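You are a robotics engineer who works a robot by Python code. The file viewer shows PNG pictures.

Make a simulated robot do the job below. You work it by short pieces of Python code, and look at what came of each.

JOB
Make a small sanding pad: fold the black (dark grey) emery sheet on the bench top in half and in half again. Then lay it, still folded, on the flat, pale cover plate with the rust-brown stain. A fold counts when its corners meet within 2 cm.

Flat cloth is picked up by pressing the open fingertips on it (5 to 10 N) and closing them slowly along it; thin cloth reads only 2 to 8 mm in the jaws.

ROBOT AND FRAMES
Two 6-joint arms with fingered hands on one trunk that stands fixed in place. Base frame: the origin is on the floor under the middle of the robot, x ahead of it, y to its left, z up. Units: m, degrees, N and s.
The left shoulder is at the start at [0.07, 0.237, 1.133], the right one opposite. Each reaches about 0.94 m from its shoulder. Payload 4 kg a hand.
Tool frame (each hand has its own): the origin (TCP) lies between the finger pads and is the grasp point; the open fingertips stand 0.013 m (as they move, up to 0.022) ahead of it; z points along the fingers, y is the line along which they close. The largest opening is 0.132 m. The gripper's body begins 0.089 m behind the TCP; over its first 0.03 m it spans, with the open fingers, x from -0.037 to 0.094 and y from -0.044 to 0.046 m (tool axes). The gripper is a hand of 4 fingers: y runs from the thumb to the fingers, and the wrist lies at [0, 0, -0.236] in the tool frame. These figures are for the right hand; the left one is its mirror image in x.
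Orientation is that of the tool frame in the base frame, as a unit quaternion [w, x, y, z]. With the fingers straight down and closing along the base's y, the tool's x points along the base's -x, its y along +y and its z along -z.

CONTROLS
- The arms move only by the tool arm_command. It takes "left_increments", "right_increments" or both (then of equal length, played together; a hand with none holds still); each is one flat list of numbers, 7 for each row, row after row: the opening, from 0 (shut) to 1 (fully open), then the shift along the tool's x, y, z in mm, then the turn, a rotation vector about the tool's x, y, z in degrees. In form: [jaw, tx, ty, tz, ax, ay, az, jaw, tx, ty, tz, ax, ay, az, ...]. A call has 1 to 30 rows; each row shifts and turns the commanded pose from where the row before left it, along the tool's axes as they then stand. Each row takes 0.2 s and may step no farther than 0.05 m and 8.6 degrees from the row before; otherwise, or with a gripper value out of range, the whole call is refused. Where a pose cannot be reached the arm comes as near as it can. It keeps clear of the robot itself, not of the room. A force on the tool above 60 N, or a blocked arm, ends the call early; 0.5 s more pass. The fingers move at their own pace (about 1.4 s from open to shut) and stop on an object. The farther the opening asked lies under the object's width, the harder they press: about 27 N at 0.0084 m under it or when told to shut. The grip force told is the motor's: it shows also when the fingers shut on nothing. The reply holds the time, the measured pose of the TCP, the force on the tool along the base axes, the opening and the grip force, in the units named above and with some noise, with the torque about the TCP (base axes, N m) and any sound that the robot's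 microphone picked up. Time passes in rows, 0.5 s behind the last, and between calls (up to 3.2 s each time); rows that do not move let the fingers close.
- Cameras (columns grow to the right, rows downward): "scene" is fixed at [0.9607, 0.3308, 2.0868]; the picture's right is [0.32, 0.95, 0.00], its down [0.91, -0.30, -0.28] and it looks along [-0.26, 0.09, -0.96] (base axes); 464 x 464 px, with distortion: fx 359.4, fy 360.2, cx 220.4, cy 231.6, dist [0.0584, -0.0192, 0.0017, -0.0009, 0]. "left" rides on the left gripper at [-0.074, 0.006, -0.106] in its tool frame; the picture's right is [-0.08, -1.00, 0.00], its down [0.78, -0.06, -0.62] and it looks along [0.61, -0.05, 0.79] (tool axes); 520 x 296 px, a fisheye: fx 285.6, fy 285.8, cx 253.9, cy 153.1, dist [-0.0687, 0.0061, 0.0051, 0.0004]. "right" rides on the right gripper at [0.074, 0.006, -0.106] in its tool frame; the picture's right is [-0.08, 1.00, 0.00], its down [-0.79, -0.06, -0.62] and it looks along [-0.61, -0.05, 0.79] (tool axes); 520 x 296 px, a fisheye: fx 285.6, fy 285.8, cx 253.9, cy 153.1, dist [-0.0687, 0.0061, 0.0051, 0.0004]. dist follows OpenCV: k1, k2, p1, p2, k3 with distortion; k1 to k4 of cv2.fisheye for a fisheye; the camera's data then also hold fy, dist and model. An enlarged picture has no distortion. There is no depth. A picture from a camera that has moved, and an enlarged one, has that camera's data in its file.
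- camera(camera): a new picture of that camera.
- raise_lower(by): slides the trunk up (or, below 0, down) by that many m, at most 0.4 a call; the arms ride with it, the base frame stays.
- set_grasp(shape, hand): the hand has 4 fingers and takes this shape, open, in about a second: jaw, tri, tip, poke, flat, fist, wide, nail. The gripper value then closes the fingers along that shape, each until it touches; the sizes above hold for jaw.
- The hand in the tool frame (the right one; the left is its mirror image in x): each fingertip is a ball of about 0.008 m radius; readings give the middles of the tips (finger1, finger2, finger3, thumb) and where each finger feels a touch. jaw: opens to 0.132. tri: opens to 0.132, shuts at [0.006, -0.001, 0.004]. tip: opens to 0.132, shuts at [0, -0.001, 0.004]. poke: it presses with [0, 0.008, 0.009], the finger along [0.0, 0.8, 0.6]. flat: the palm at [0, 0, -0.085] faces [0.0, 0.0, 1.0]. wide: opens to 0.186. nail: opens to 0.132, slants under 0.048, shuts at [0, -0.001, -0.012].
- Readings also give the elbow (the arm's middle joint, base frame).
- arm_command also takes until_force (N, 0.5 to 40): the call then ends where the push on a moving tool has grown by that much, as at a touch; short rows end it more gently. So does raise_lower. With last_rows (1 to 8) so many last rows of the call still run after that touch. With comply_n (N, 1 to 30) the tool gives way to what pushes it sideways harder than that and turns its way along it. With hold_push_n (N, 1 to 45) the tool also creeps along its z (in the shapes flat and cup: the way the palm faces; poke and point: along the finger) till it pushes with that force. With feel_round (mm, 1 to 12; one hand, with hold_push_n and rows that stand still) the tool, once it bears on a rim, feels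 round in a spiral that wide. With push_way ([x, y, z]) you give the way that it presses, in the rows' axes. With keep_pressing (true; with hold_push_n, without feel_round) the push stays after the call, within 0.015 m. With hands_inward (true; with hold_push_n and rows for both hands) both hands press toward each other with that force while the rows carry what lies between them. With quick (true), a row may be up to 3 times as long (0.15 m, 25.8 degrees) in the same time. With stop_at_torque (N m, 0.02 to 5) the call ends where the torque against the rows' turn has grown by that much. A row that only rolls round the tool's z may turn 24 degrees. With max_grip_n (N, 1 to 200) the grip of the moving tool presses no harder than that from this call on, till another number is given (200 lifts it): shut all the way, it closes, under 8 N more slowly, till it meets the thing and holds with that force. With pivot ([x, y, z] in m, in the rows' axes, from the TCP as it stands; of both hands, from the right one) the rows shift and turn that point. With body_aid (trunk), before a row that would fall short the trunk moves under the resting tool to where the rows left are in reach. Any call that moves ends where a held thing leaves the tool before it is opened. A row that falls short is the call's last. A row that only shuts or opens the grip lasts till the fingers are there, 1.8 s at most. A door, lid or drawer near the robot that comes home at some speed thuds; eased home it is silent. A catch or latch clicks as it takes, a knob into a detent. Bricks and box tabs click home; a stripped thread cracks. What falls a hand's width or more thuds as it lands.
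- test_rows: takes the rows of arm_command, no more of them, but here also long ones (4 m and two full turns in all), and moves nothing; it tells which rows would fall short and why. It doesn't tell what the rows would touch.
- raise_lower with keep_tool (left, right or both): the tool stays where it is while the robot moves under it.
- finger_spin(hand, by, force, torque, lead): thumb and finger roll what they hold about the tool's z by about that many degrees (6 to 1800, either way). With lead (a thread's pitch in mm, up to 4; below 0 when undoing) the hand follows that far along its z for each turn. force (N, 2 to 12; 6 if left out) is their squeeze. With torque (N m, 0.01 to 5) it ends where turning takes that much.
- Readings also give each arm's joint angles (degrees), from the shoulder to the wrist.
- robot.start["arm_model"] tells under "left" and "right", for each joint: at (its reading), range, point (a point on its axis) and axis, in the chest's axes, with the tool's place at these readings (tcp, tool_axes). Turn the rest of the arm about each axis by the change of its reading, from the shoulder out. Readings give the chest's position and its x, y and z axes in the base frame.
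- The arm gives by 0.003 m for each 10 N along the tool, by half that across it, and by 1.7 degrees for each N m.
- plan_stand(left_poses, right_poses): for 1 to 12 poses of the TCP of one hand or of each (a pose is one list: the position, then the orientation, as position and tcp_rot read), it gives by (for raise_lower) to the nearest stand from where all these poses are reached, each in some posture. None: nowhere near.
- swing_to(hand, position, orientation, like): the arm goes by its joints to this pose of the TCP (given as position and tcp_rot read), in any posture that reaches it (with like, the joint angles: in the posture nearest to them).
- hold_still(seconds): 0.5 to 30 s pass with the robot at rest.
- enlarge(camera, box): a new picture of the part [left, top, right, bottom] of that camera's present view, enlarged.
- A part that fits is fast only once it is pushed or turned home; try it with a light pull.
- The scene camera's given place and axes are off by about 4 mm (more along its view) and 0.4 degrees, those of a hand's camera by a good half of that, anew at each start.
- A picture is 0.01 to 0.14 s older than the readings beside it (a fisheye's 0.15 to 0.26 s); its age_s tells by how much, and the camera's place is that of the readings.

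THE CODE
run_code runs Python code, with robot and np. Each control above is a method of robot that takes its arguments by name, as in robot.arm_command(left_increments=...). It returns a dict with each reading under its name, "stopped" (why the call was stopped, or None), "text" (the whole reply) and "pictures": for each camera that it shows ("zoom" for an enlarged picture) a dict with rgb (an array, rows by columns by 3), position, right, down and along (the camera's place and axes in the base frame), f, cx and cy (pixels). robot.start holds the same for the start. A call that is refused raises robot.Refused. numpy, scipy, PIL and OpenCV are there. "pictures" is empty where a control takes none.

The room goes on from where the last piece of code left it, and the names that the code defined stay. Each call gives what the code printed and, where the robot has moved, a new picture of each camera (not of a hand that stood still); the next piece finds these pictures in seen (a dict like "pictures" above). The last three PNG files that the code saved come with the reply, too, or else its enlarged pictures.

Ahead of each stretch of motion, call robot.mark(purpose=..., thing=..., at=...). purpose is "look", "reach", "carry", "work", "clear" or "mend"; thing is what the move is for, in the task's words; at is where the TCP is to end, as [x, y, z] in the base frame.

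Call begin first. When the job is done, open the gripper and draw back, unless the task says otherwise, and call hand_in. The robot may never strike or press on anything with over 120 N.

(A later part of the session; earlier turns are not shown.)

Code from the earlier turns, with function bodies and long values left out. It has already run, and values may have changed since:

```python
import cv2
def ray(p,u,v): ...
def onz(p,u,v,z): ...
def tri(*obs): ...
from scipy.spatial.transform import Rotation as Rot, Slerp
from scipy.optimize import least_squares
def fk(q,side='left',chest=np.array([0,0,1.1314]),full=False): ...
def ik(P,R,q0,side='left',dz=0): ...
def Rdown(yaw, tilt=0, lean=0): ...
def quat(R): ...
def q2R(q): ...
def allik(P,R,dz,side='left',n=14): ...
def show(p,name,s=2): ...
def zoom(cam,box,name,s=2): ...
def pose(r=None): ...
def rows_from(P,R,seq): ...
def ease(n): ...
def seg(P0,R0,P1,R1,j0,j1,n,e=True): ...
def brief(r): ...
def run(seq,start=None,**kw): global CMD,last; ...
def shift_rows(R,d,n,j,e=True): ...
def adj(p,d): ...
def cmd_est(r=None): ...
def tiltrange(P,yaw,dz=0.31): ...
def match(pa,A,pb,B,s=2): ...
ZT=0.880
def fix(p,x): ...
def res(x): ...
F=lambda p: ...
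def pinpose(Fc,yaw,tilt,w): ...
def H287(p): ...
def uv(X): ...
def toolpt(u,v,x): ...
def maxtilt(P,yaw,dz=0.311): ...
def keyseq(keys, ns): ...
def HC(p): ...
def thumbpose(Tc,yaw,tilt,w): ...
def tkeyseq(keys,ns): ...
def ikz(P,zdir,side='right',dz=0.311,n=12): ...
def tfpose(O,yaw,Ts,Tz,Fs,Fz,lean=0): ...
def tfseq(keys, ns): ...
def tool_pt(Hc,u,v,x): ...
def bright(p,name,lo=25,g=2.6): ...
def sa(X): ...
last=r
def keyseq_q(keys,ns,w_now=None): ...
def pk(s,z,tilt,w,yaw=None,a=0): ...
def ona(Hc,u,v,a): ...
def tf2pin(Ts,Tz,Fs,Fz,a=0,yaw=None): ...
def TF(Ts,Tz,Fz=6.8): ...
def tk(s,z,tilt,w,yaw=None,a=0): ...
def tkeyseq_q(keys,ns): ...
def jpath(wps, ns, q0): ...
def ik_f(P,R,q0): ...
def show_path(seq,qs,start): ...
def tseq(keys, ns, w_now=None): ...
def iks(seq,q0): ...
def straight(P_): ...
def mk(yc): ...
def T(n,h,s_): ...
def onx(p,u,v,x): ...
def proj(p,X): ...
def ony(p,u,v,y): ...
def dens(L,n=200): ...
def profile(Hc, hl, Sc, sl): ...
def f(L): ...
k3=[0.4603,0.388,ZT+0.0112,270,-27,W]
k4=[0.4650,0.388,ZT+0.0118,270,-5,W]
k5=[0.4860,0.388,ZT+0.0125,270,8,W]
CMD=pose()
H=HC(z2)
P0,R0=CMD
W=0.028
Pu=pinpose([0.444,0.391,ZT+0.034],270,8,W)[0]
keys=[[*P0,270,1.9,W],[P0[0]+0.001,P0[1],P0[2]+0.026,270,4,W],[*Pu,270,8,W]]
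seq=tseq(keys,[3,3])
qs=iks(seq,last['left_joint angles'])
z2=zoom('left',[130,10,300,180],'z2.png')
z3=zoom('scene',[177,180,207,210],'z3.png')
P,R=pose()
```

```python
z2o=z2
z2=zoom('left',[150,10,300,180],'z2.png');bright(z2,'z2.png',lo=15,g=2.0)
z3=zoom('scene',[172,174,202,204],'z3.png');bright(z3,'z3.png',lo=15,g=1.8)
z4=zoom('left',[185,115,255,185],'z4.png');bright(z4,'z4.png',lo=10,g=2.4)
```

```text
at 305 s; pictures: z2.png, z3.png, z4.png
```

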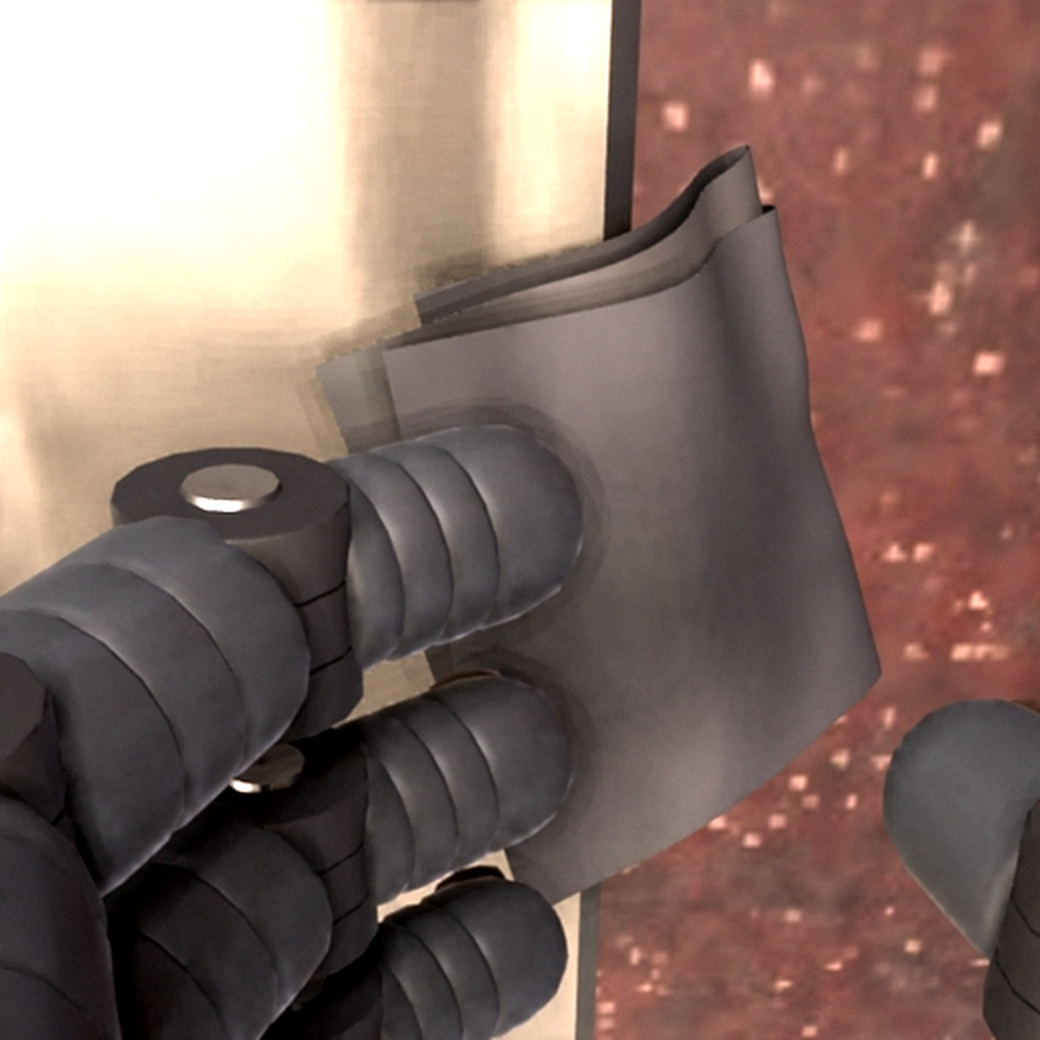

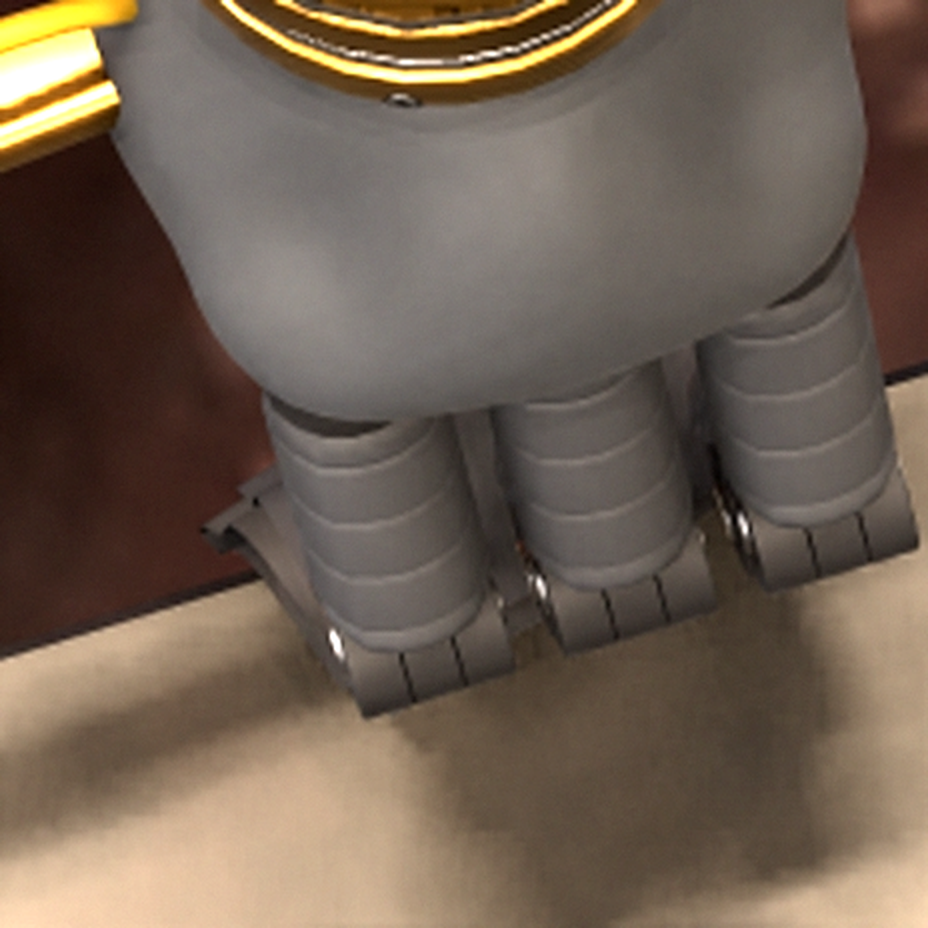

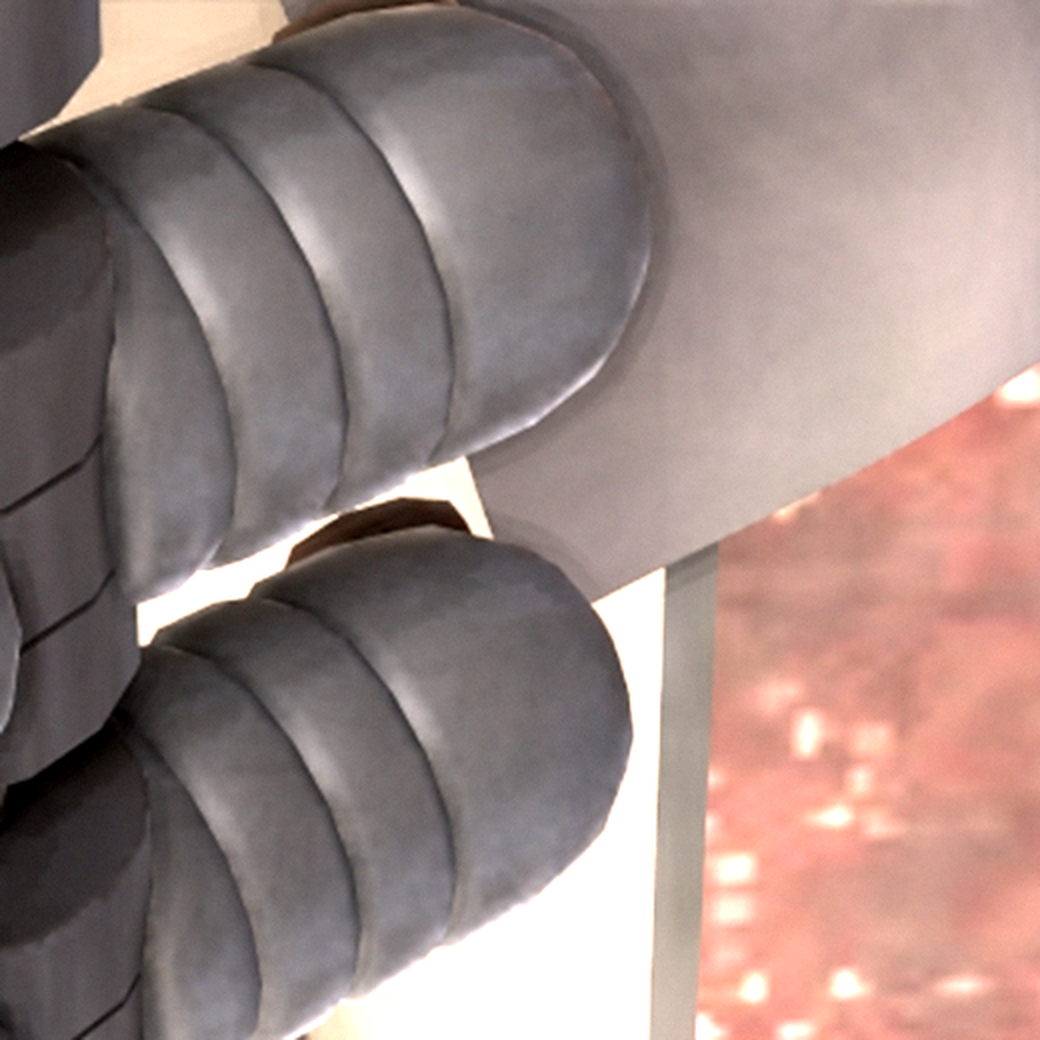

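```python
H=HC(z2);S=adj(z3,[-.008,.004,0])
si=T('spine inner',(748,146),(203,530))
so=T('spine outer',(776,207),(238,490))
print('edge',onz(H,604/2,240/2,ZT).round(4),onz(H,580/2,895/2,ZT).round(4),onz(H,630/2,232/2,ZT-.002).round(4),onz(S,255/2,578/2,ZT).round(4))
def along(p,h,zs): return [onz(p,h[0]/2,h[1]/2,ZT+z/1000).round(4).tolist() for z in zs]
for n,h,zs in [('base inner',(414,297),(0,5,10)),('flap inner',(315,368),(0,5,10,15)),('flap outer',(383,349),(5,10,15,20)),('fold corner',(880,676),(-25,-15,-5,5)),('sp1 end (hidden)',(522,920),(5,15,25,30)),('flap end mid',(432,665),(5,15,25))]:
    print(n,along(H,h,zs))
# rigid fit: model in the pad's own frame (mm): x from fold 2 toward the flap's end, y toward fold 1
M={'si':(0,0,3.5),'so':(-1,6.4,3.8),'fc':(-1,68,3),'bi':(41,0,1),'fi':(54.5,1.5,1.6),'fo':(49,1.6,6),'e1':(56,67,10)}
obsH={'si':(748,146),'so':(776,207),'fc':(880,676),'bi':(414,297),'fi':(315,368),'fo':(383,349),'e1':(522,920)}
obsS={'si':(203,530),'so':(238,490)}
def pr(p,X):
    d=np.array(X)-p['position'];return np.array([2*(p['cx']+p['f']*(d@p['right'])/(d@p['along'])),2*(p['cy']+p['f']*(d@p['down'])/(d@p['along']))])
def W_(x,k): return x[:3]+Rot.from_rotvec(x[3:6]).apply(np.array(M[k])/1000)
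def res(x):
    r=[(pr(H,W_(x,k))-obsH[k])*0.1 for k in obsH]+[(pr(S,W_(x,k)+[0.002,0,0])-obsS[k])*0.1 for k in obsS]
    return np.concatenate(r)
for x0 in ([0.42,0.35,0.875,0,-0.3,0.3],[0.42,0.35,0.875,0.3,-0.3,0.3],[0.42,0.35,0.875,-0.3,0,0.3]):
    s=least_squares(res,x0);print(round(s.cost,1),np.degrees(s.x[3:]).round(0),{k:(W_(s.x,k)-[0,0,ZT]).round(4).tolist() for k in M})
print(H['position'])
```

```text
spine inner [0.418  0.3525 0.8582] z mm -21.8 [0.0015, 0.0015]
spine outer [0.4149 0.3579 0.8601] z mm -19.9 [0.0017, 0.0017]
edge [0.434  0.3581 0.88  ] [0.4342 0.4376 0.88  ] [0.4314 0.3578 0.878 ] [0.4362 0.3551 0.88  ]
base inner [[0.452, 0.364, 0.88], [0.4518, 0.3625, 0.885], [0.4517, 0.361, 0.89]]
flap inner [[0.4617, 0.3711, 0.88], [0.4613, 0.3694, 0.885], [0.4608, 0.3676, 0.89], [0.4603, 0.3659, 0.895]]
flap outer [[0.4549, 0.3674, 0.885], [0.4546, 0.3657, 0.89], [0.4544, 0.364, 0.895], [0.4542, 0.3623, 0.9]]
fold corner [[0.3915, 0.4201, 0.855], [0.3948, 0.4143, 0.865], [0.398, 0.4084, 0.875], [0.4012, 0.4026, 0.885]]
sp1 end (hidden) [[0.4417, 0.4373, 0.885], [0.4421, 0.4291, 0.895], [0.4426, 0.4209, 0.905], [0.4428, 0.4167, 0.91]]
flap end mid [[0.4515, 0.4012, 0.885], [0.4512, 0.3955, 0.895], [0.451, 0.3898, 0.905]]
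8.0 [  4. -28.  18.] {'si': [0.4166, 0.3527, -0.0197], 'so': [0.4137, 0.3585, -0.0199], 'fc': [0.395, 0.4172, -0.0206], 'bi': [0.452, 0.3642, -0.0022], 'fi': [0.4625, 0.3692, 0.0048], 'fo': [0.4558, 0.3672, 0.0061], 'e1': [0.4396, 0.4307, 0.0129]}
8.0 [  4. -28.  18.] {'si': [0.4166, 0.3527, -0.0197], 'so': [0.4137, 0.3585, -0.0199], 'fc': [0.395, 0.4172, -0.0206], 'bi': [0.452, 0.3642, -0.0022], 'fi': [0.4625, 0.3692, 0.0048], 'fo': [0.4558, 0.3672, 0.0061], 'e1': [0.4396, 0.4307, 0.0129]}
8.0 [  4. -28.  18.] {'si': [0.4166, 0.3527, -0.0197], 'so': [0.4137, 0.3585, -0.0199], 'fc': [0.395, 0.4172, -0.0206], 'bi': [0.452, 0.3642, -0.0022], 'fi': [0.4625, 0.3692, 0.0048], 'fo': [0.4558, 0.3672, 0.0061], 'e1': [0.4396, 0.4307, 0.0129]}
[0.4478 0.3186 1.0291]
at 305 s; pictures: none, as the robot has not moved
```

```python
print({k:v for k,v in z2.items() if k!='rgb'})
ims=[]
for i in range(5):
    r_=robot.camera(camera='left');p=r_['pictures']['left'];ims.append(p['rgb'].astype(float));print(p.get('age_s'),r_.get('time_s'),r_['text'][:200].replace('\n',' | '))
for i in range(3):
    r_=robot.camera(camera='scene');p=r_['pictures']['scene'];print(p.get('age_s'),r_.get('time_s'))
g=lambda a:cv2.GaussianBlur(a.mean(2).astype(np.float32),(0,0),1)[15:130,235:300]
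print([np.round(cv2.phaseCorrelate(g(ims[0]),g(a))[0],2).tolist() for a in ims[1:]+[seen['left']['rgb'].astype(float)]],seen['left'].get('age_s'))
Ho=HC(z2o)
print(onz(Ho,945/2,683/2,0.86).round(4),onz(H,880/2,676/2,0.86).round(4),onz(Ho,818/2,168/2,0.86).round(4),onz(H,748/2,146/2,0.86).round(4))
rr=robot.camera(camera='right')['pictures']['right'];show(rr,'r.png')
z5=zoom('scene',[178,182,198,202],'z5.png');bright(z5,'z5.png',lo=10,g=2.6)
```

```text
{'position': array([0.4443, 0.3186, 1.0296]), 'right': array([-0.9876, -0.0791,  0.1358]), 'down': array([0.0224, 0.7845, 0.6197]), 'along': array([-0.1555,  0.6151, -0.7729]), 'f': 746.1, 'cx': 353.5, 'cy': 445.2, 'age_s': 0.193}
0.193 None taken
0.193 None taken
0.193 None taken
0.193 None taken
0.193 None taken
0.059 None
0.059 None
0.059 None
[[0.0, -0.02], [0.01, -0.02], [0.02, -0.0], [0.02, -0.01], [0.02, -0.01]] 0.193
[0.3926 0.4173 0.86  ] [0.3932 0.4172 0.86  ] [0.4168 0.3534 0.86  ] [0.4174 0.3534 0.86  ]
at 305 s; pictures: r.png, z5.png
```

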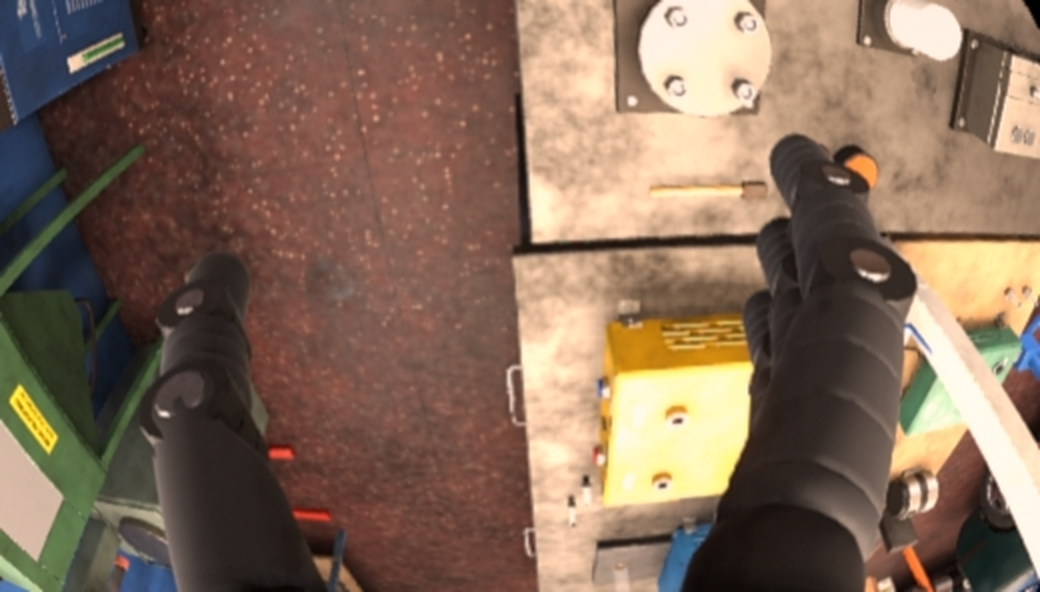

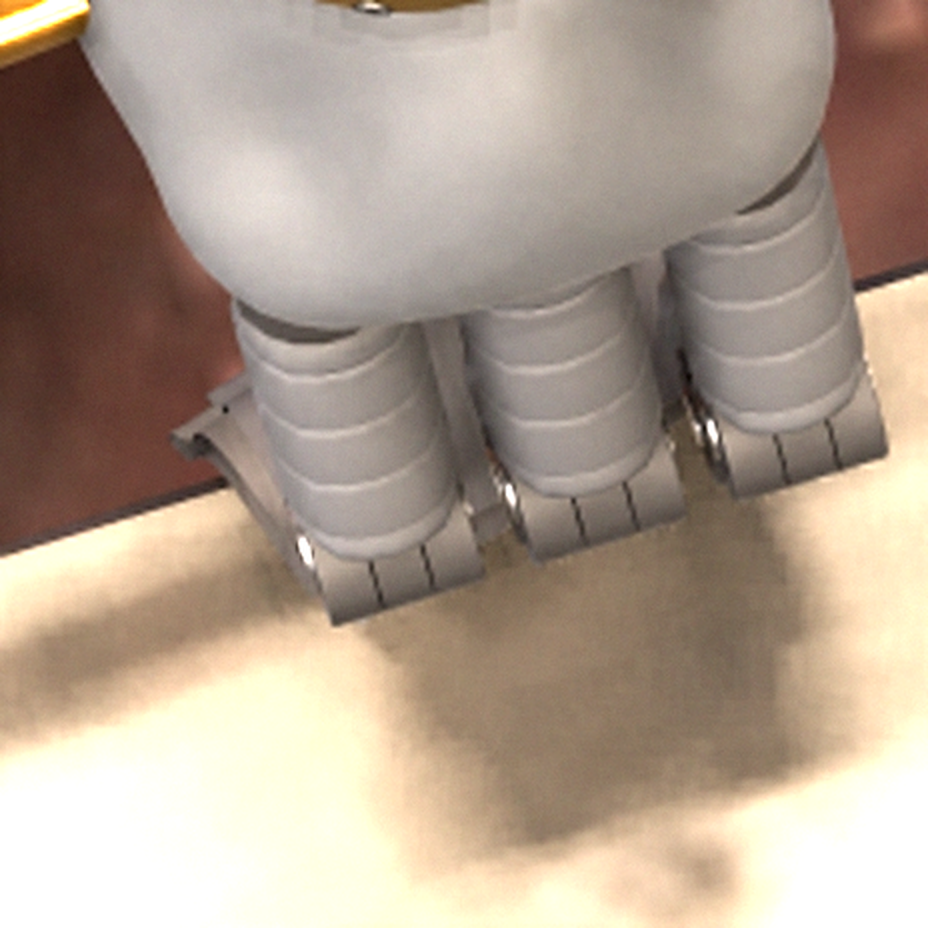

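```python
S5=adj(z5,[-.010,.004,0])
print('edge',onz(S5,222/2,490/2,ZT).round(4))
for n,s_ in [('inner end edge a',(475,540)),('inner end edge b',(507,527)),('outer end edge a',(472,517)),('outer end edge b',(502,506)),('edge c',(672,420)),('open edge',(296,572)),('open edge',(240,497)),('si',(171,436)),('so',(208,401))]:
    print(n,[onz(S5,s_[0]/2,s_[1]/2,ZT+z/1000).round(4).tolist() for z in (-20,0,10,20)])
for n,h in [('fi',(315,368)),('inner end',(348,450)),('inner end',(432,665)),('end',(510,860)),('fo',(383,349)),('outer end',(400,440)),('bi',(414,297)),('base edge',(500,272)),('base edge',(604,240)),('base edge',(680,195))]:
    print(n,along(H,h,(-10,0,10,20)))
z6=zoom('scene',[186,190,200,200],'z6.png');bright(z6,'z6.png',lo=10,g=3)
z7=zoom('left',[170,25,270,95],'z7.png');bright(z7,'z7.png',lo=10,g=1.8)
```

```text
edge [0.4347 0.3547 0.88  ]
inner end edge a [[0.4417, 0.3815, 0.86], [0.45, 0.3808, 0.88], [0.4541, 0.3804, 0.89], [0.4583, 0.38, 0.9]]
inner end edge b [[0.4413, 0.3856, 0.86], [0.4496, 0.3848, 0.88], [0.4537, 0.3844, 0.89], [0.4579, 0.384, 0.9]]
outer end edge a [[0.4388, 0.3821, 0.86], [0.4471, 0.3813, 0.88], [0.4513, 0.3809, 0.89], [0.4555, 0.3805, 0.9]]
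outer end edge b [[0.4386, 0.3858, 0.86], [0.4469, 0.385, 0.88], [0.4511, 0.3846, 0.89], [0.4553, 0.3842, 0.9]]
edge c [[0.4345, 0.4082, 0.86], [0.4429, 0.407, 0.88], [0.4471, 0.4064, 0.89], [0.4513, 0.4058, 0.9]]
open edge [[0.4388, 0.3603, 0.86], [0.4472, 0.3599, 0.88], [0.4514, 0.3597, 0.89], [0.4555, 0.3595, 0.9]]
open edge [[0.4276, 0.3568, 0.86], [0.4362, 0.3564, 0.88], [0.4404, 0.3562, 0.89], [0.4447, 0.3561, 0.9]]
si [[0.4176, 0.3513, 0.86], [0.4263, 0.351, 0.88], [0.4306, 0.3509, 0.89], [0.435, 0.3507, 0.9]]
so [[0.4147, 0.3567, 0.86], [0.4234, 0.3563, 0.88], [0.4278, 0.3562, 0.89], [0.4322, 0.356, 0.9]]
fi [[0.4627, 0.3747, 0.87], [0.4617, 0.3711, 0.88], [0.4608, 0.3676, 0.89], [0.4599, 0.3641, 0.9]]
inner end [[0.4599, 0.3834, 0.87], [0.4592, 0.3793, 0.88], [0.4584, 0.3753, 0.89], [0.4576, 0.3712, 0.9]]
inner end [[0.4519, 0.4098, 0.87], [0.4516, 0.4041, 0.88], [0.4514, 0.3984, 0.89], [0.4511, 0.3926, 0.9]]
end [[0.4427, 0.4393, 0.87], [0.443, 0.4317, 0.88], [0.4433, 0.4242, 0.89], [0.4437, 0.4166, 0.9]]
fo [[0.4556, 0.3725, 0.87], [0.4551, 0.3691, 0.88], [0.4546, 0.3657, 0.89], [0.4542, 0.3623, 0.9]]
outer end [[0.4544, 0.3822, 0.87], [0.4539, 0.3782, 0.88], [0.4535, 0.3742, 0.89], [0.4531, 0.3702, 0.9]]
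bi [[0.4523, 0.3671, 0.87], [0.452, 0.364, 0.88], [0.4517, 0.361, 0.89], [0.4514, 0.3579, 0.9]]
base edge [[0.4436, 0.3643, 0.87], [0.4438, 0.3614, 0.88], [0.4441, 0.3585, 0.89], [0.4443, 0.3557, 0.9]]
base edge [[0.4331, 0.3607, 0.87], [0.434, 0.3581, 0.88], [0.4349, 0.3554, 0.89], [0.4359, 0.3528, 0.9]]
base edge [[0.4256, 0.3561, 0.87], [0.427, 0.3538, 0.88], [0.4284, 0.3514, 0.89], [0.4298, 0.3491, 0.9]]
at 305 s; pictures: z6.png, z7.png
```

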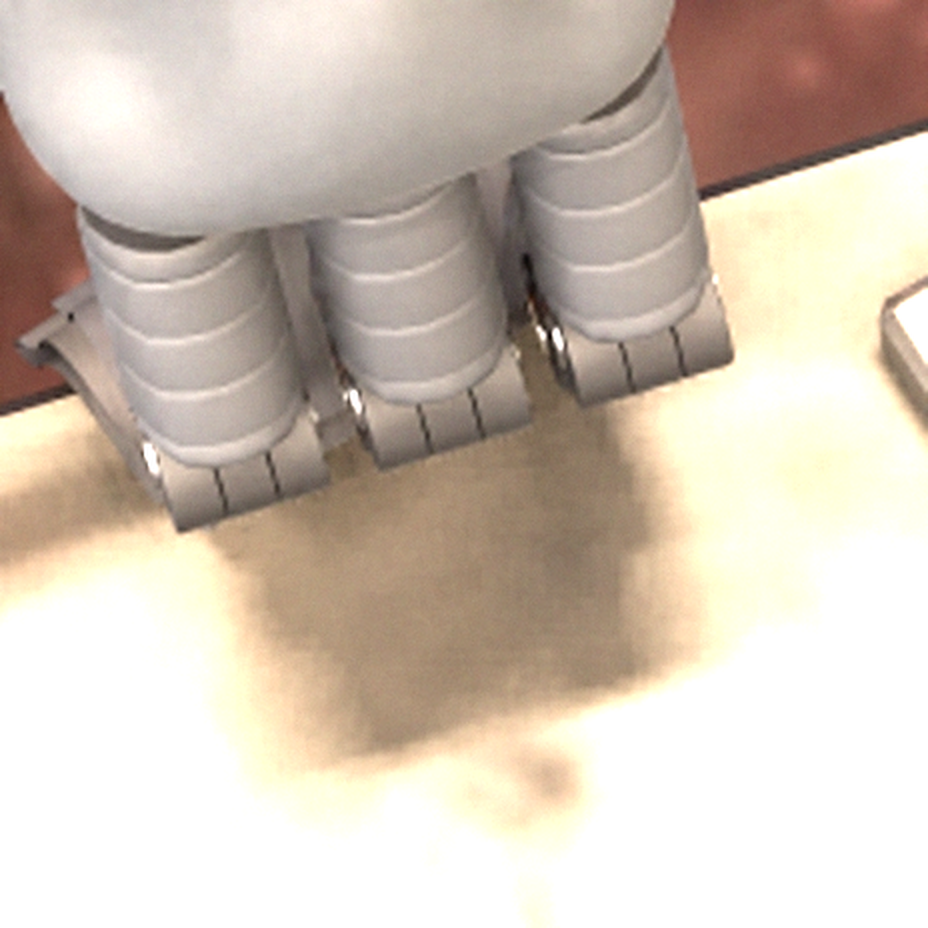

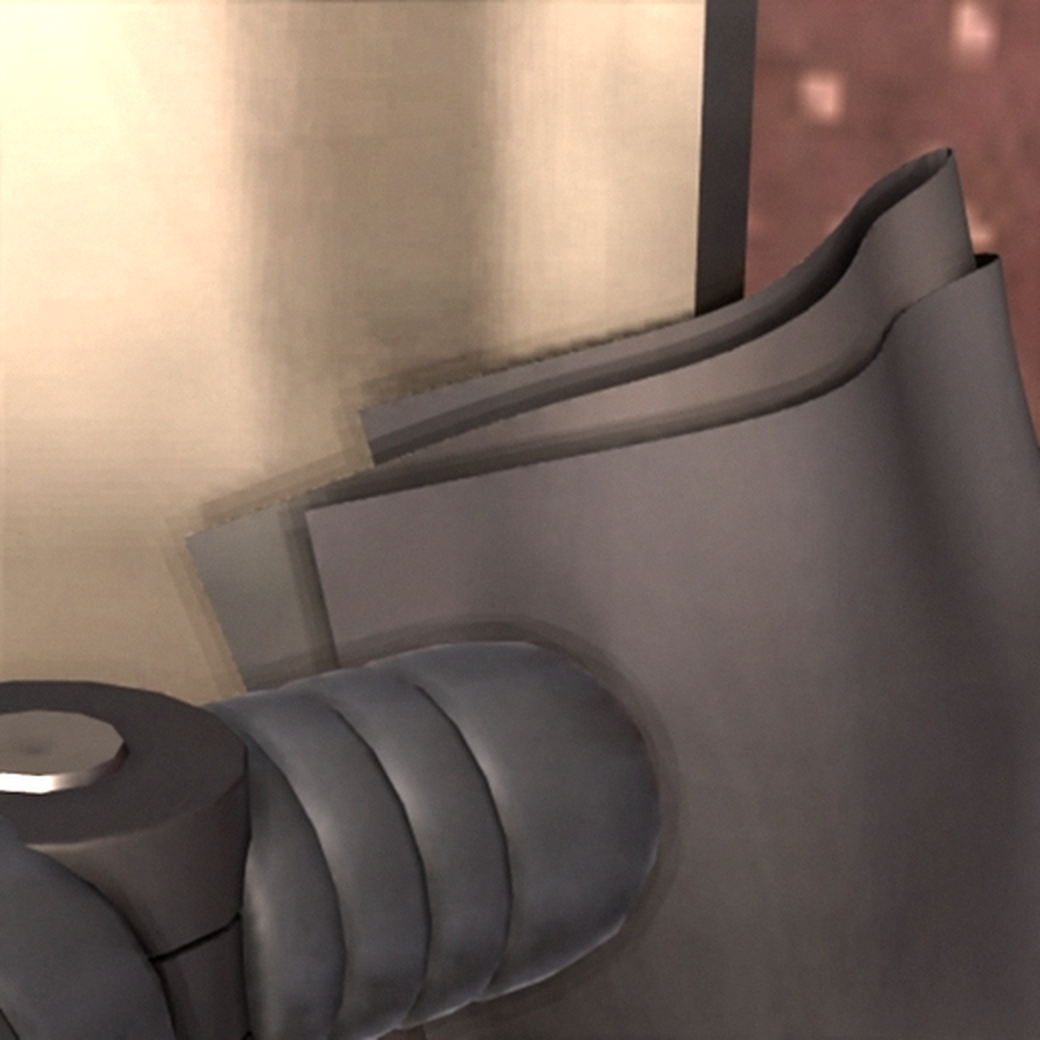

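```python
seq=[pinpose([0.4428,0.391,ZT+0.0135],270,8,W),pinpose([0.4425,0.391,ZT+0.0082],270,8,W)]
robot.mark(purpose='mend',thing='folded emery sheet',at=[float(x) for x in seq[-1][0]])
r=run(seq,start=CMD)
z2=zoom('left',[140,0,340,200],'z2.png');bright(z2,'z2.png',lo=15,g=2.0)
z3=zoom('scene',[168,170,208,210],'z3.png');bright(z3,'z3.png',lo=15,g=1.8)
P,R=pose()
for t in last['left_fingertips']: print((P+R@np.array(t)).round(4))
```

```text
t 306.1 stop None P [0.4201, 0.3917, 0.897] q [-0.047, 0.705, 0.706, -0.049] F [0.2, 0.6, 0.5] open 0.0278 grip 0.0
  tips [[-0.023, 0.0212, 0.0053], [-0.0004, 0.022, 0.0057], [0.0228, 0.0219, 0.0055], [0.0004, -0.0237, 0.004]] joints [1.7, 25.6, 0.0, 95.2, 26.1, -104.2, 2.5]
  | left joints allow a turn about the tool's z of: [170.0, -170.0]
[0.4404 0.3687 0.8889]
[0.4411 0.3913 0.8884]
[0.441  0.4145 0.8885]
[0.3961 0.3921 0.8962]
at 306 s; pictures: scene, right, left, z2.png, z3.png
```

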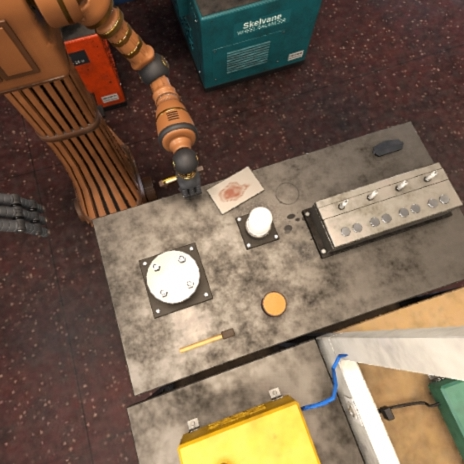

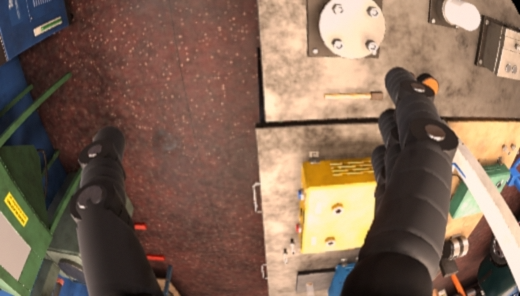

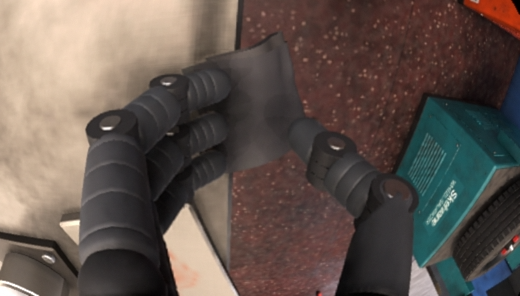

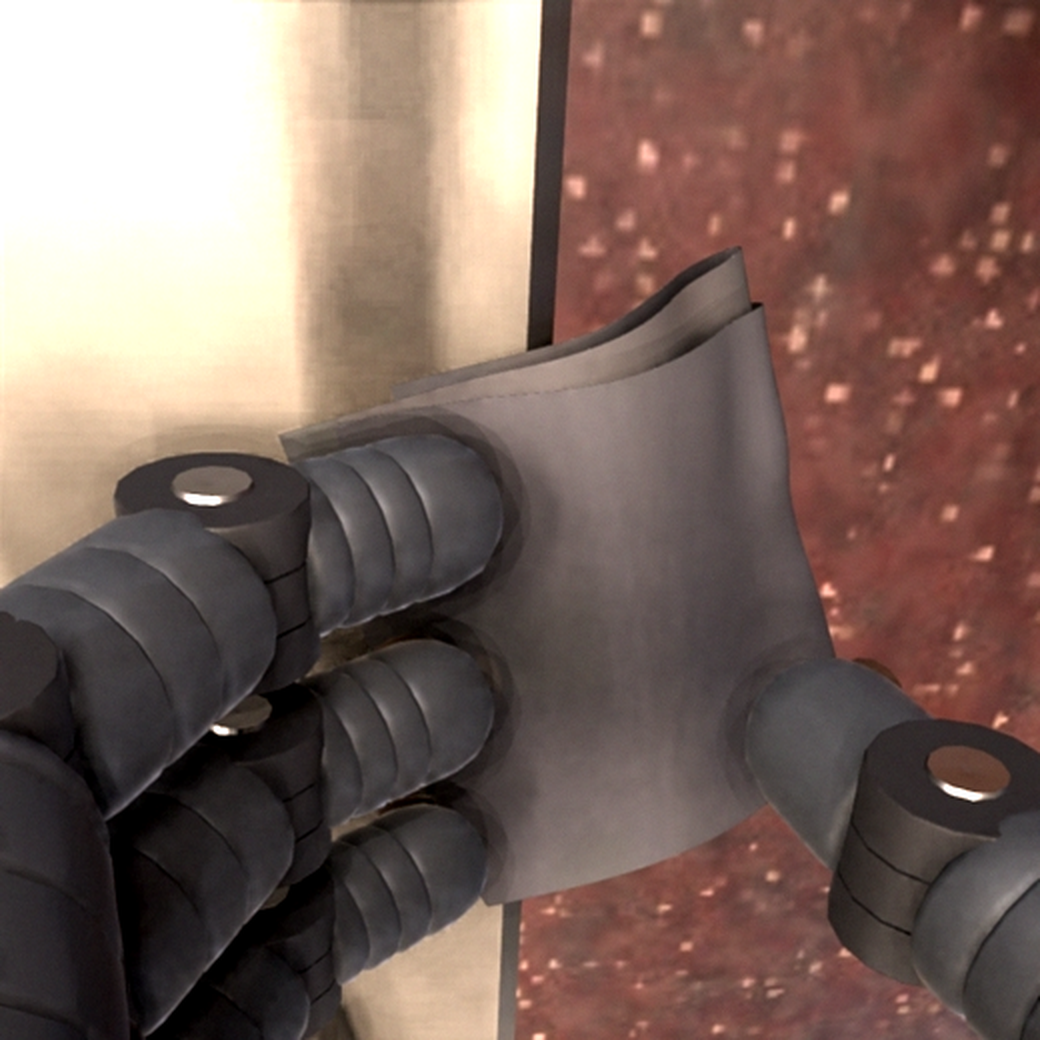

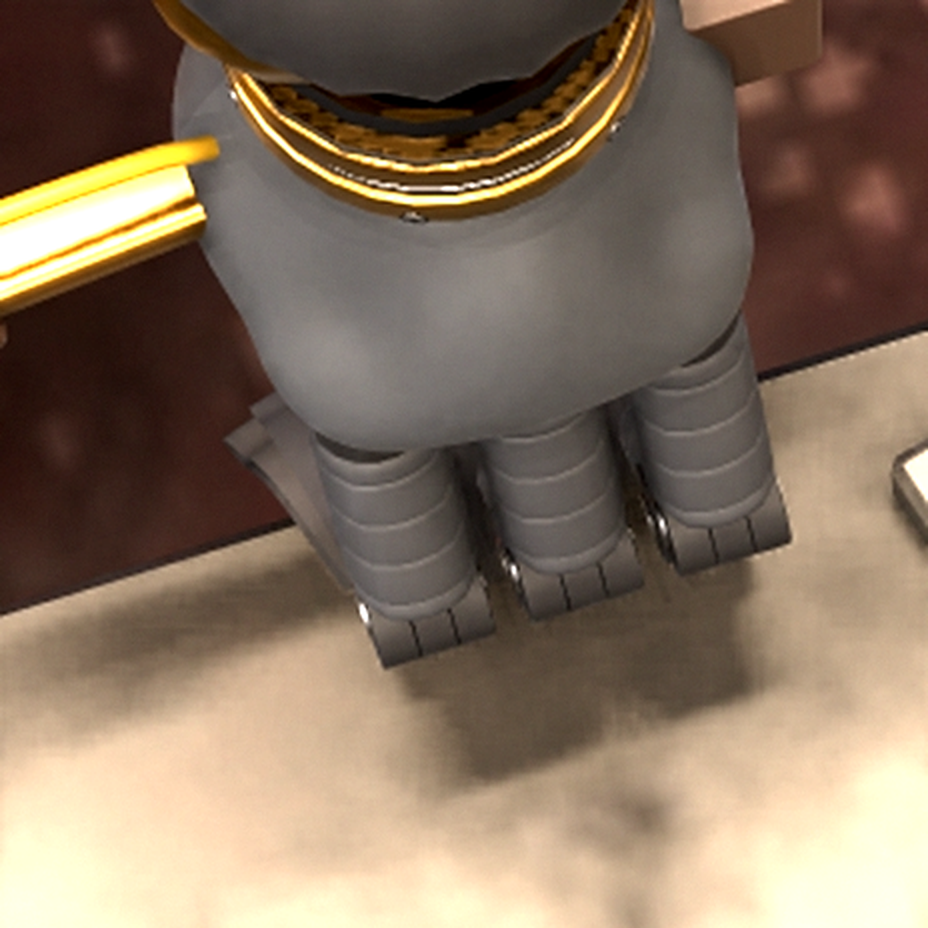

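```python
k0=[0.4425,0.391,ZT+0.0082,270,8,W]
k1=[0.4425,0.391,ZT+0.0070,270,8,W]
k2=[0.4565,0.389,ZT+0.0070,270,8,W]
seq=keyseq_q([k0,k1,k2],[1,5])
robot.mark(purpose='mend',thing='folded emery sheet',at=[float(x) for x in seq[-1][0]])
r=run(seq,start=CMD)
z2=zoom('left',[140,0,340,200],'z2.png');bright(z2,'z2.png',lo=15,g=2.0)
z3=zoom('scene',[168,170,208,210],'z3.png');bright(z3,'z3.png',lo=15,g=1.8)
P,R=pose()
for t in last['left_fingertips']: print((P+R@np.array(t)).round(4))
```

```text
t 307.9 stop None P [0.4357, 0.3883, 0.8973] q [-0.047, 0.705, 0.706, -0.048] F [-1.4, 0.1, 3.3] open 0.0269 grip 0.1
  tips [[-0.023, 0.0212, 0.0053], [-0.0004, 0.022, 0.0057], [0.0232, 0.0208, 0.006], [0.0004, -0.0237, 0.004]] joints [4.0, 24.2, 0.0, 93.1, 24.6, -104.5, 1.3]
  | left joints allow a turn about the tool's z of: [170.0, -170.0]
[0.456  0.3653 0.8892]
[0.4567 0.3879 0.8887]
[0.4555 0.4115 0.8885]
[0.4117 0.3887 0.8965]
at 308 s; pictures: scene, left, z2.png, z3.png
```

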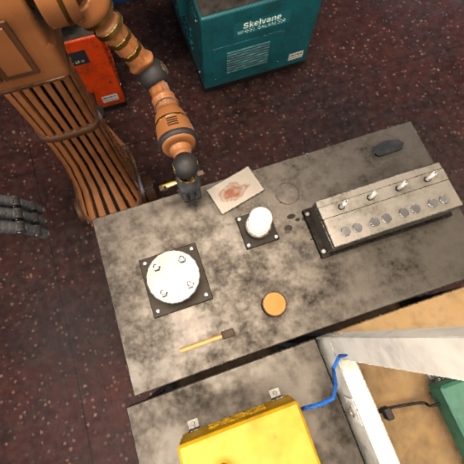

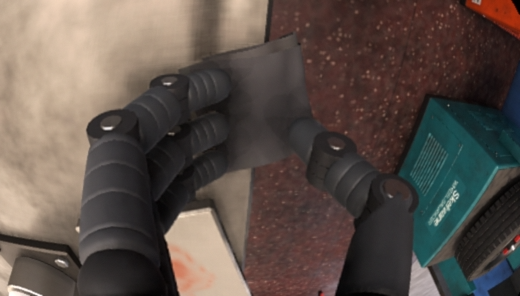

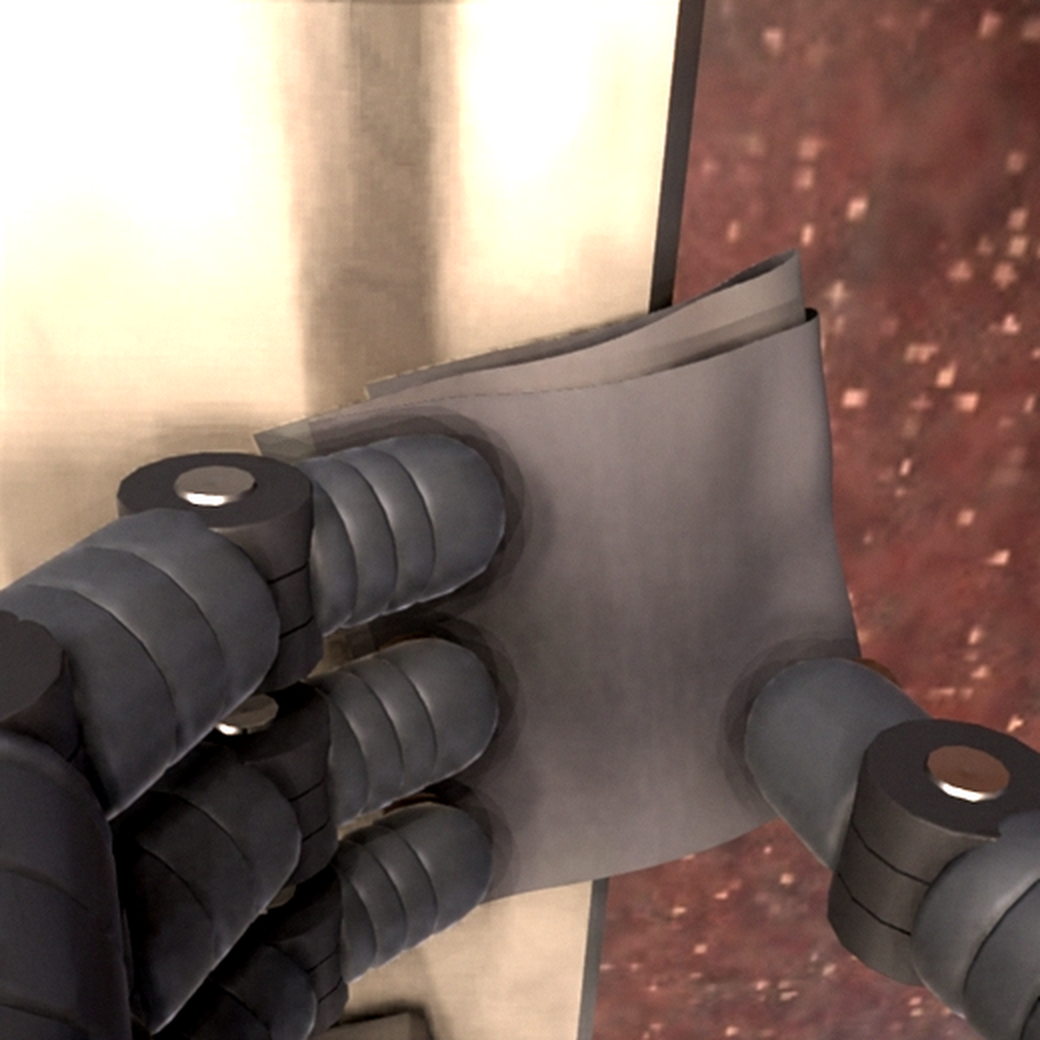

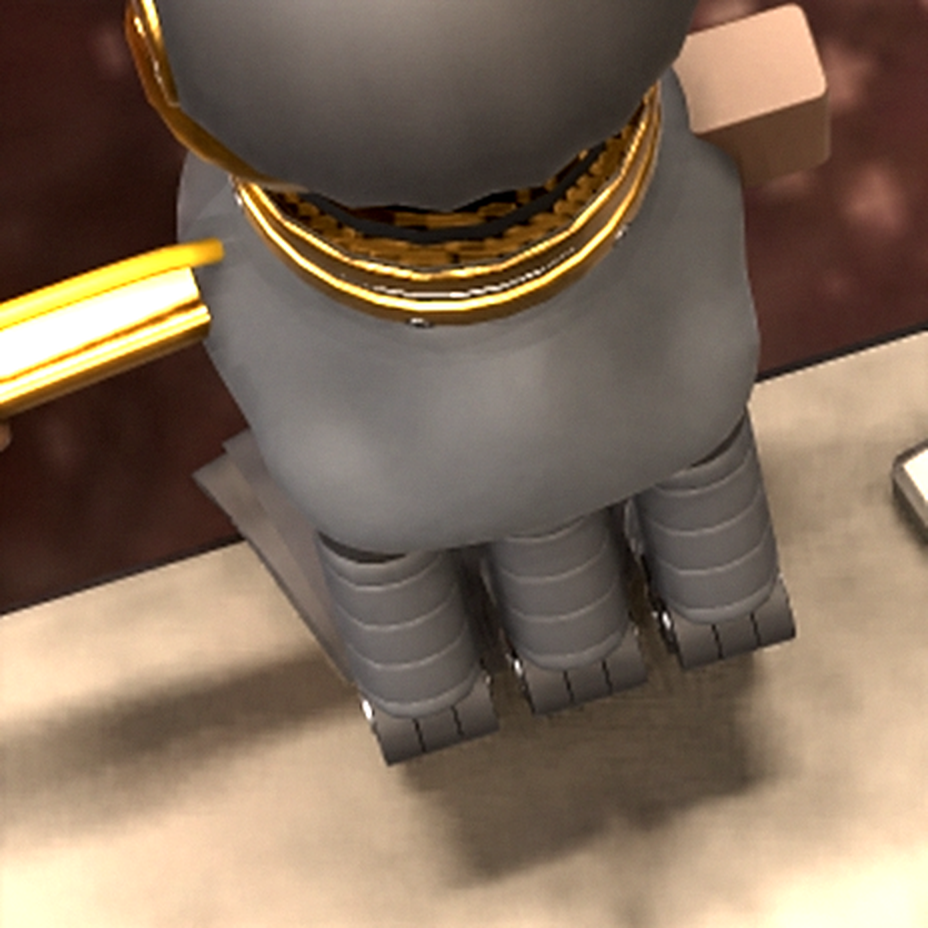

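```python
H=HC(z2);S=adj(z3,[-.010,.004,0])
si=T('spine inner',(797,250),(192,473));so=T('spine outer',(818,312),(224,440))
pts={}
for n,h,z in [('bi',(365,385),1.5),('fi',(254,436),2),('fo',(312,421),3),('edge top',(648,313),0),('edge low',(672,305),-2),('f1',(432,510),9),('f2',(430,705),9),('f3',(428,865),9),('sp1a',(485,902),4),('sp1b',(600,879),5),('sp1c',(700,851),3),('sp1d',(778,820),-1),('sp2',(860,660),-3)]:
    pts[n]=onz(H,h[0]/2,h[1]/2,ZT+z/1000);print(n,pts[n].round(4))
ang=lambda a,b:round(float(np.degrees(np.arctan2(b[1]-a[1],b[0]-a[0]))),1)
print('open edge',ang(si,pts['bi']),ang(si,pts['fi']),'spine1',ang(pts['sp1d'],pts['sp1a']),'spine2',ang(so,pts['sp2'])-90)
```

```text
spine inner [0.4202 0.3439 0.8769] z mm -3.1 [0.0005, 0.0005]
spine outer [0.416  0.3502 0.8751] z mm -4.9 [0.0008, 0.0008]
bi [0.4626 0.3565 0.8815]
fi [0.4734 0.3616 0.882 ]
fo [0.4677 0.3596 0.883 ]
edge top [0.4354 0.3492 0.88  ]
edge low [0.4327 0.3489 0.878 ]
f1 [0.4565 0.3658 0.889 ]
f2 [0.4569 0.3882 0.889 ]
f3 [0.4574 0.4109 0.889 ]
sp1a [0.4501 0.4217 0.884 ]
sp1b [0.4356 0.4175 0.885 ]
sp1c [0.4224 0.415  0.883 ]
sp1d [0.4112 0.4134 0.879 ]
sp2 [0.4042 0.39   0.877 ]
open edge 16.5 18.4 spine1 12.1 spine2 16.5
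at 308 s; pictures: none, as the robot has not moved
```

```python
k2=[0.4565,0.389,ZT+0.0070,270,8,W]
k3=[0.4715,0.390,ZT+0.0074,276,8,W]
k4=[0.4472,0.405,ZT+0.0076,343.5,8,W]
seq=keyseq_q([k2,k3,k4],[4,12])
qs=iks(seq,last['left_joint angles']);show_path(seq,qs,CMD)
print(robot.test_rows(left_increments=rows_from(*CMD,seq))['text'].split('\n')[0])
robot.mark(purpose='carry',thing='folded emery sheet',at=[float(x) for x in seq[-1][0]])
r=run(seq,start=CMD)
z2=zoom('left',[140,0,340,200],'z2.png');bright(z2,'z2.png',lo=15,g=2.0)
z3=zoom('scene',[168,170,208,210],'z3.png');bright(z3,'z3.png',lo=15,g=1.8)
P,R=pose()
for t in last['left_fingertips']: print((P+R@np.array(t)).round(4))
```

```text
[   5.   24.   92.   24. -104.    1.] P [0.438 0.389 0.895] T [0.413 0.389 0.894] Flow [0.459 0.366 0.887] w 28 step 2 0.5
[   6.   23.   91.   24. -104.    2.] P [0.443 0.389 0.895] T [0.419 0.388 0.895] Flow [0.465 0.366 0.887] w 28 step 5 1.4
[   7.   23.   90.   24. -104.    4.] P [0.448 0.388 0.895] T [0.424 0.387 0.895] Flow [0.471 0.367 0.887] w 28 step 5 1.9
[   7.   23.   89.   24. -104.    6.] P [0.451 0.388 0.895] T [0.426 0.385 0.895] Flow [0.474 0.367 0.887] w 28 step 2 2.2
[   7.   23.   89.   25. -104.    9.] P [0.45  0.387 0.895] T [0.426 0.383 0.895] Flow [0.475 0.368 0.887] w 28 step 1 3.1
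[   7.   24.   89.   26. -104.   14.] P [0.449 0.387 0.895] T [0.426 0.381 0.895] Flow [0.475 0.369 0.887] w 28 step 1 4.9
[   6.   24.   90.   27. -103.   21.] P [0.448 0.386 0.895] T [0.425 0.377 0.895] Flow [0.476 0.371 0.887] w 28 step 2 6.2
[   6.   25.   90.   29. -103.   28.] P [0.446 0.385 0.896] T [0.425 0.374 0.895] Flow [0.476 0.374 0.888] w 28 step 2 7.1
[   5.   26.   91.   30. -102.   36.] P [0.445 0.384 0.896] T [0.425 0.37  0.895] Flow [0.476 0.377 0.888] w 28 step 2 7.7
[   4.   26.   91.   32. -101.   44.] P [0.444 0.384 0.896] T [0.426 0.367 0.895] Flow [0.475 0.381 0.888] w 28 step 1 7.9
[   4.   27.   92.   33. -100.   52.] P [0.443 0.383 0.896] T [0.428 0.365 0.895] Flow [0.474 0.385 0.888] w 28 step 1 7.7
[  3.  28.  92.  35. -99.  60.] P [0.442 0.384 0.896] T [0.429 0.363 0.895] Flow [0.473 0.389 0.888] w 28 step 1 7.2
[  2.  28.  93.  36. -98.  66.] P [0.442 0.384 0.896] T [0.431 0.362 0.895] Flow [0.472 0.393 0.888] w 28 step 1 6.2
[  2.  29.  93.  36. -97.  71.] P [0.441 0.384 0.896] T [0.433 0.362 0.895] Flow [0.47  0.396 0.888] w 28 step 1 4.9
[  1.  29.  93.  37. -96.  75.] P [0.441 0.385 0.896] T [0.434 0.361 0.895] Flow [0.47  0.398 0.888] w 28 step 0 3.2
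[  1.  29.  93.  37. -96.  76.] P [0.441 0.385 0.896] T [0.434 0.361 0.895] Flow [0.469 0.398 0.888] w 28 step 0 1.2
every row is in reach
t 311.6 stop None P [0.442, 0.3841, 0.8975] q [-0.006, 0.143, 0.987, -0.068] F [0.3, 0.4, 3.0] open 0.0279 grip 0.0
  tips [[-0.0233, 0.0224, 0.0055], [-0.0004, 0.022, 0.0057], [0.0224, 0.0204, 0.005], [0.0004, -0.0237, 0.004]] joints [0.9, 29.4, 0.0, 94.2, 37.1, -96.0, 76.3]
  | left joints allow a turn about the tool's z of: [240.0, -90.0]
[0.4705 0.398  0.8892]
[0.4484 0.4041 0.8889]
[0.4261 0.4092 0.8896]
[0.4348 0.3612 0.8968]
at 312 s; pictures: scene, left, z2.png, z3.png
```

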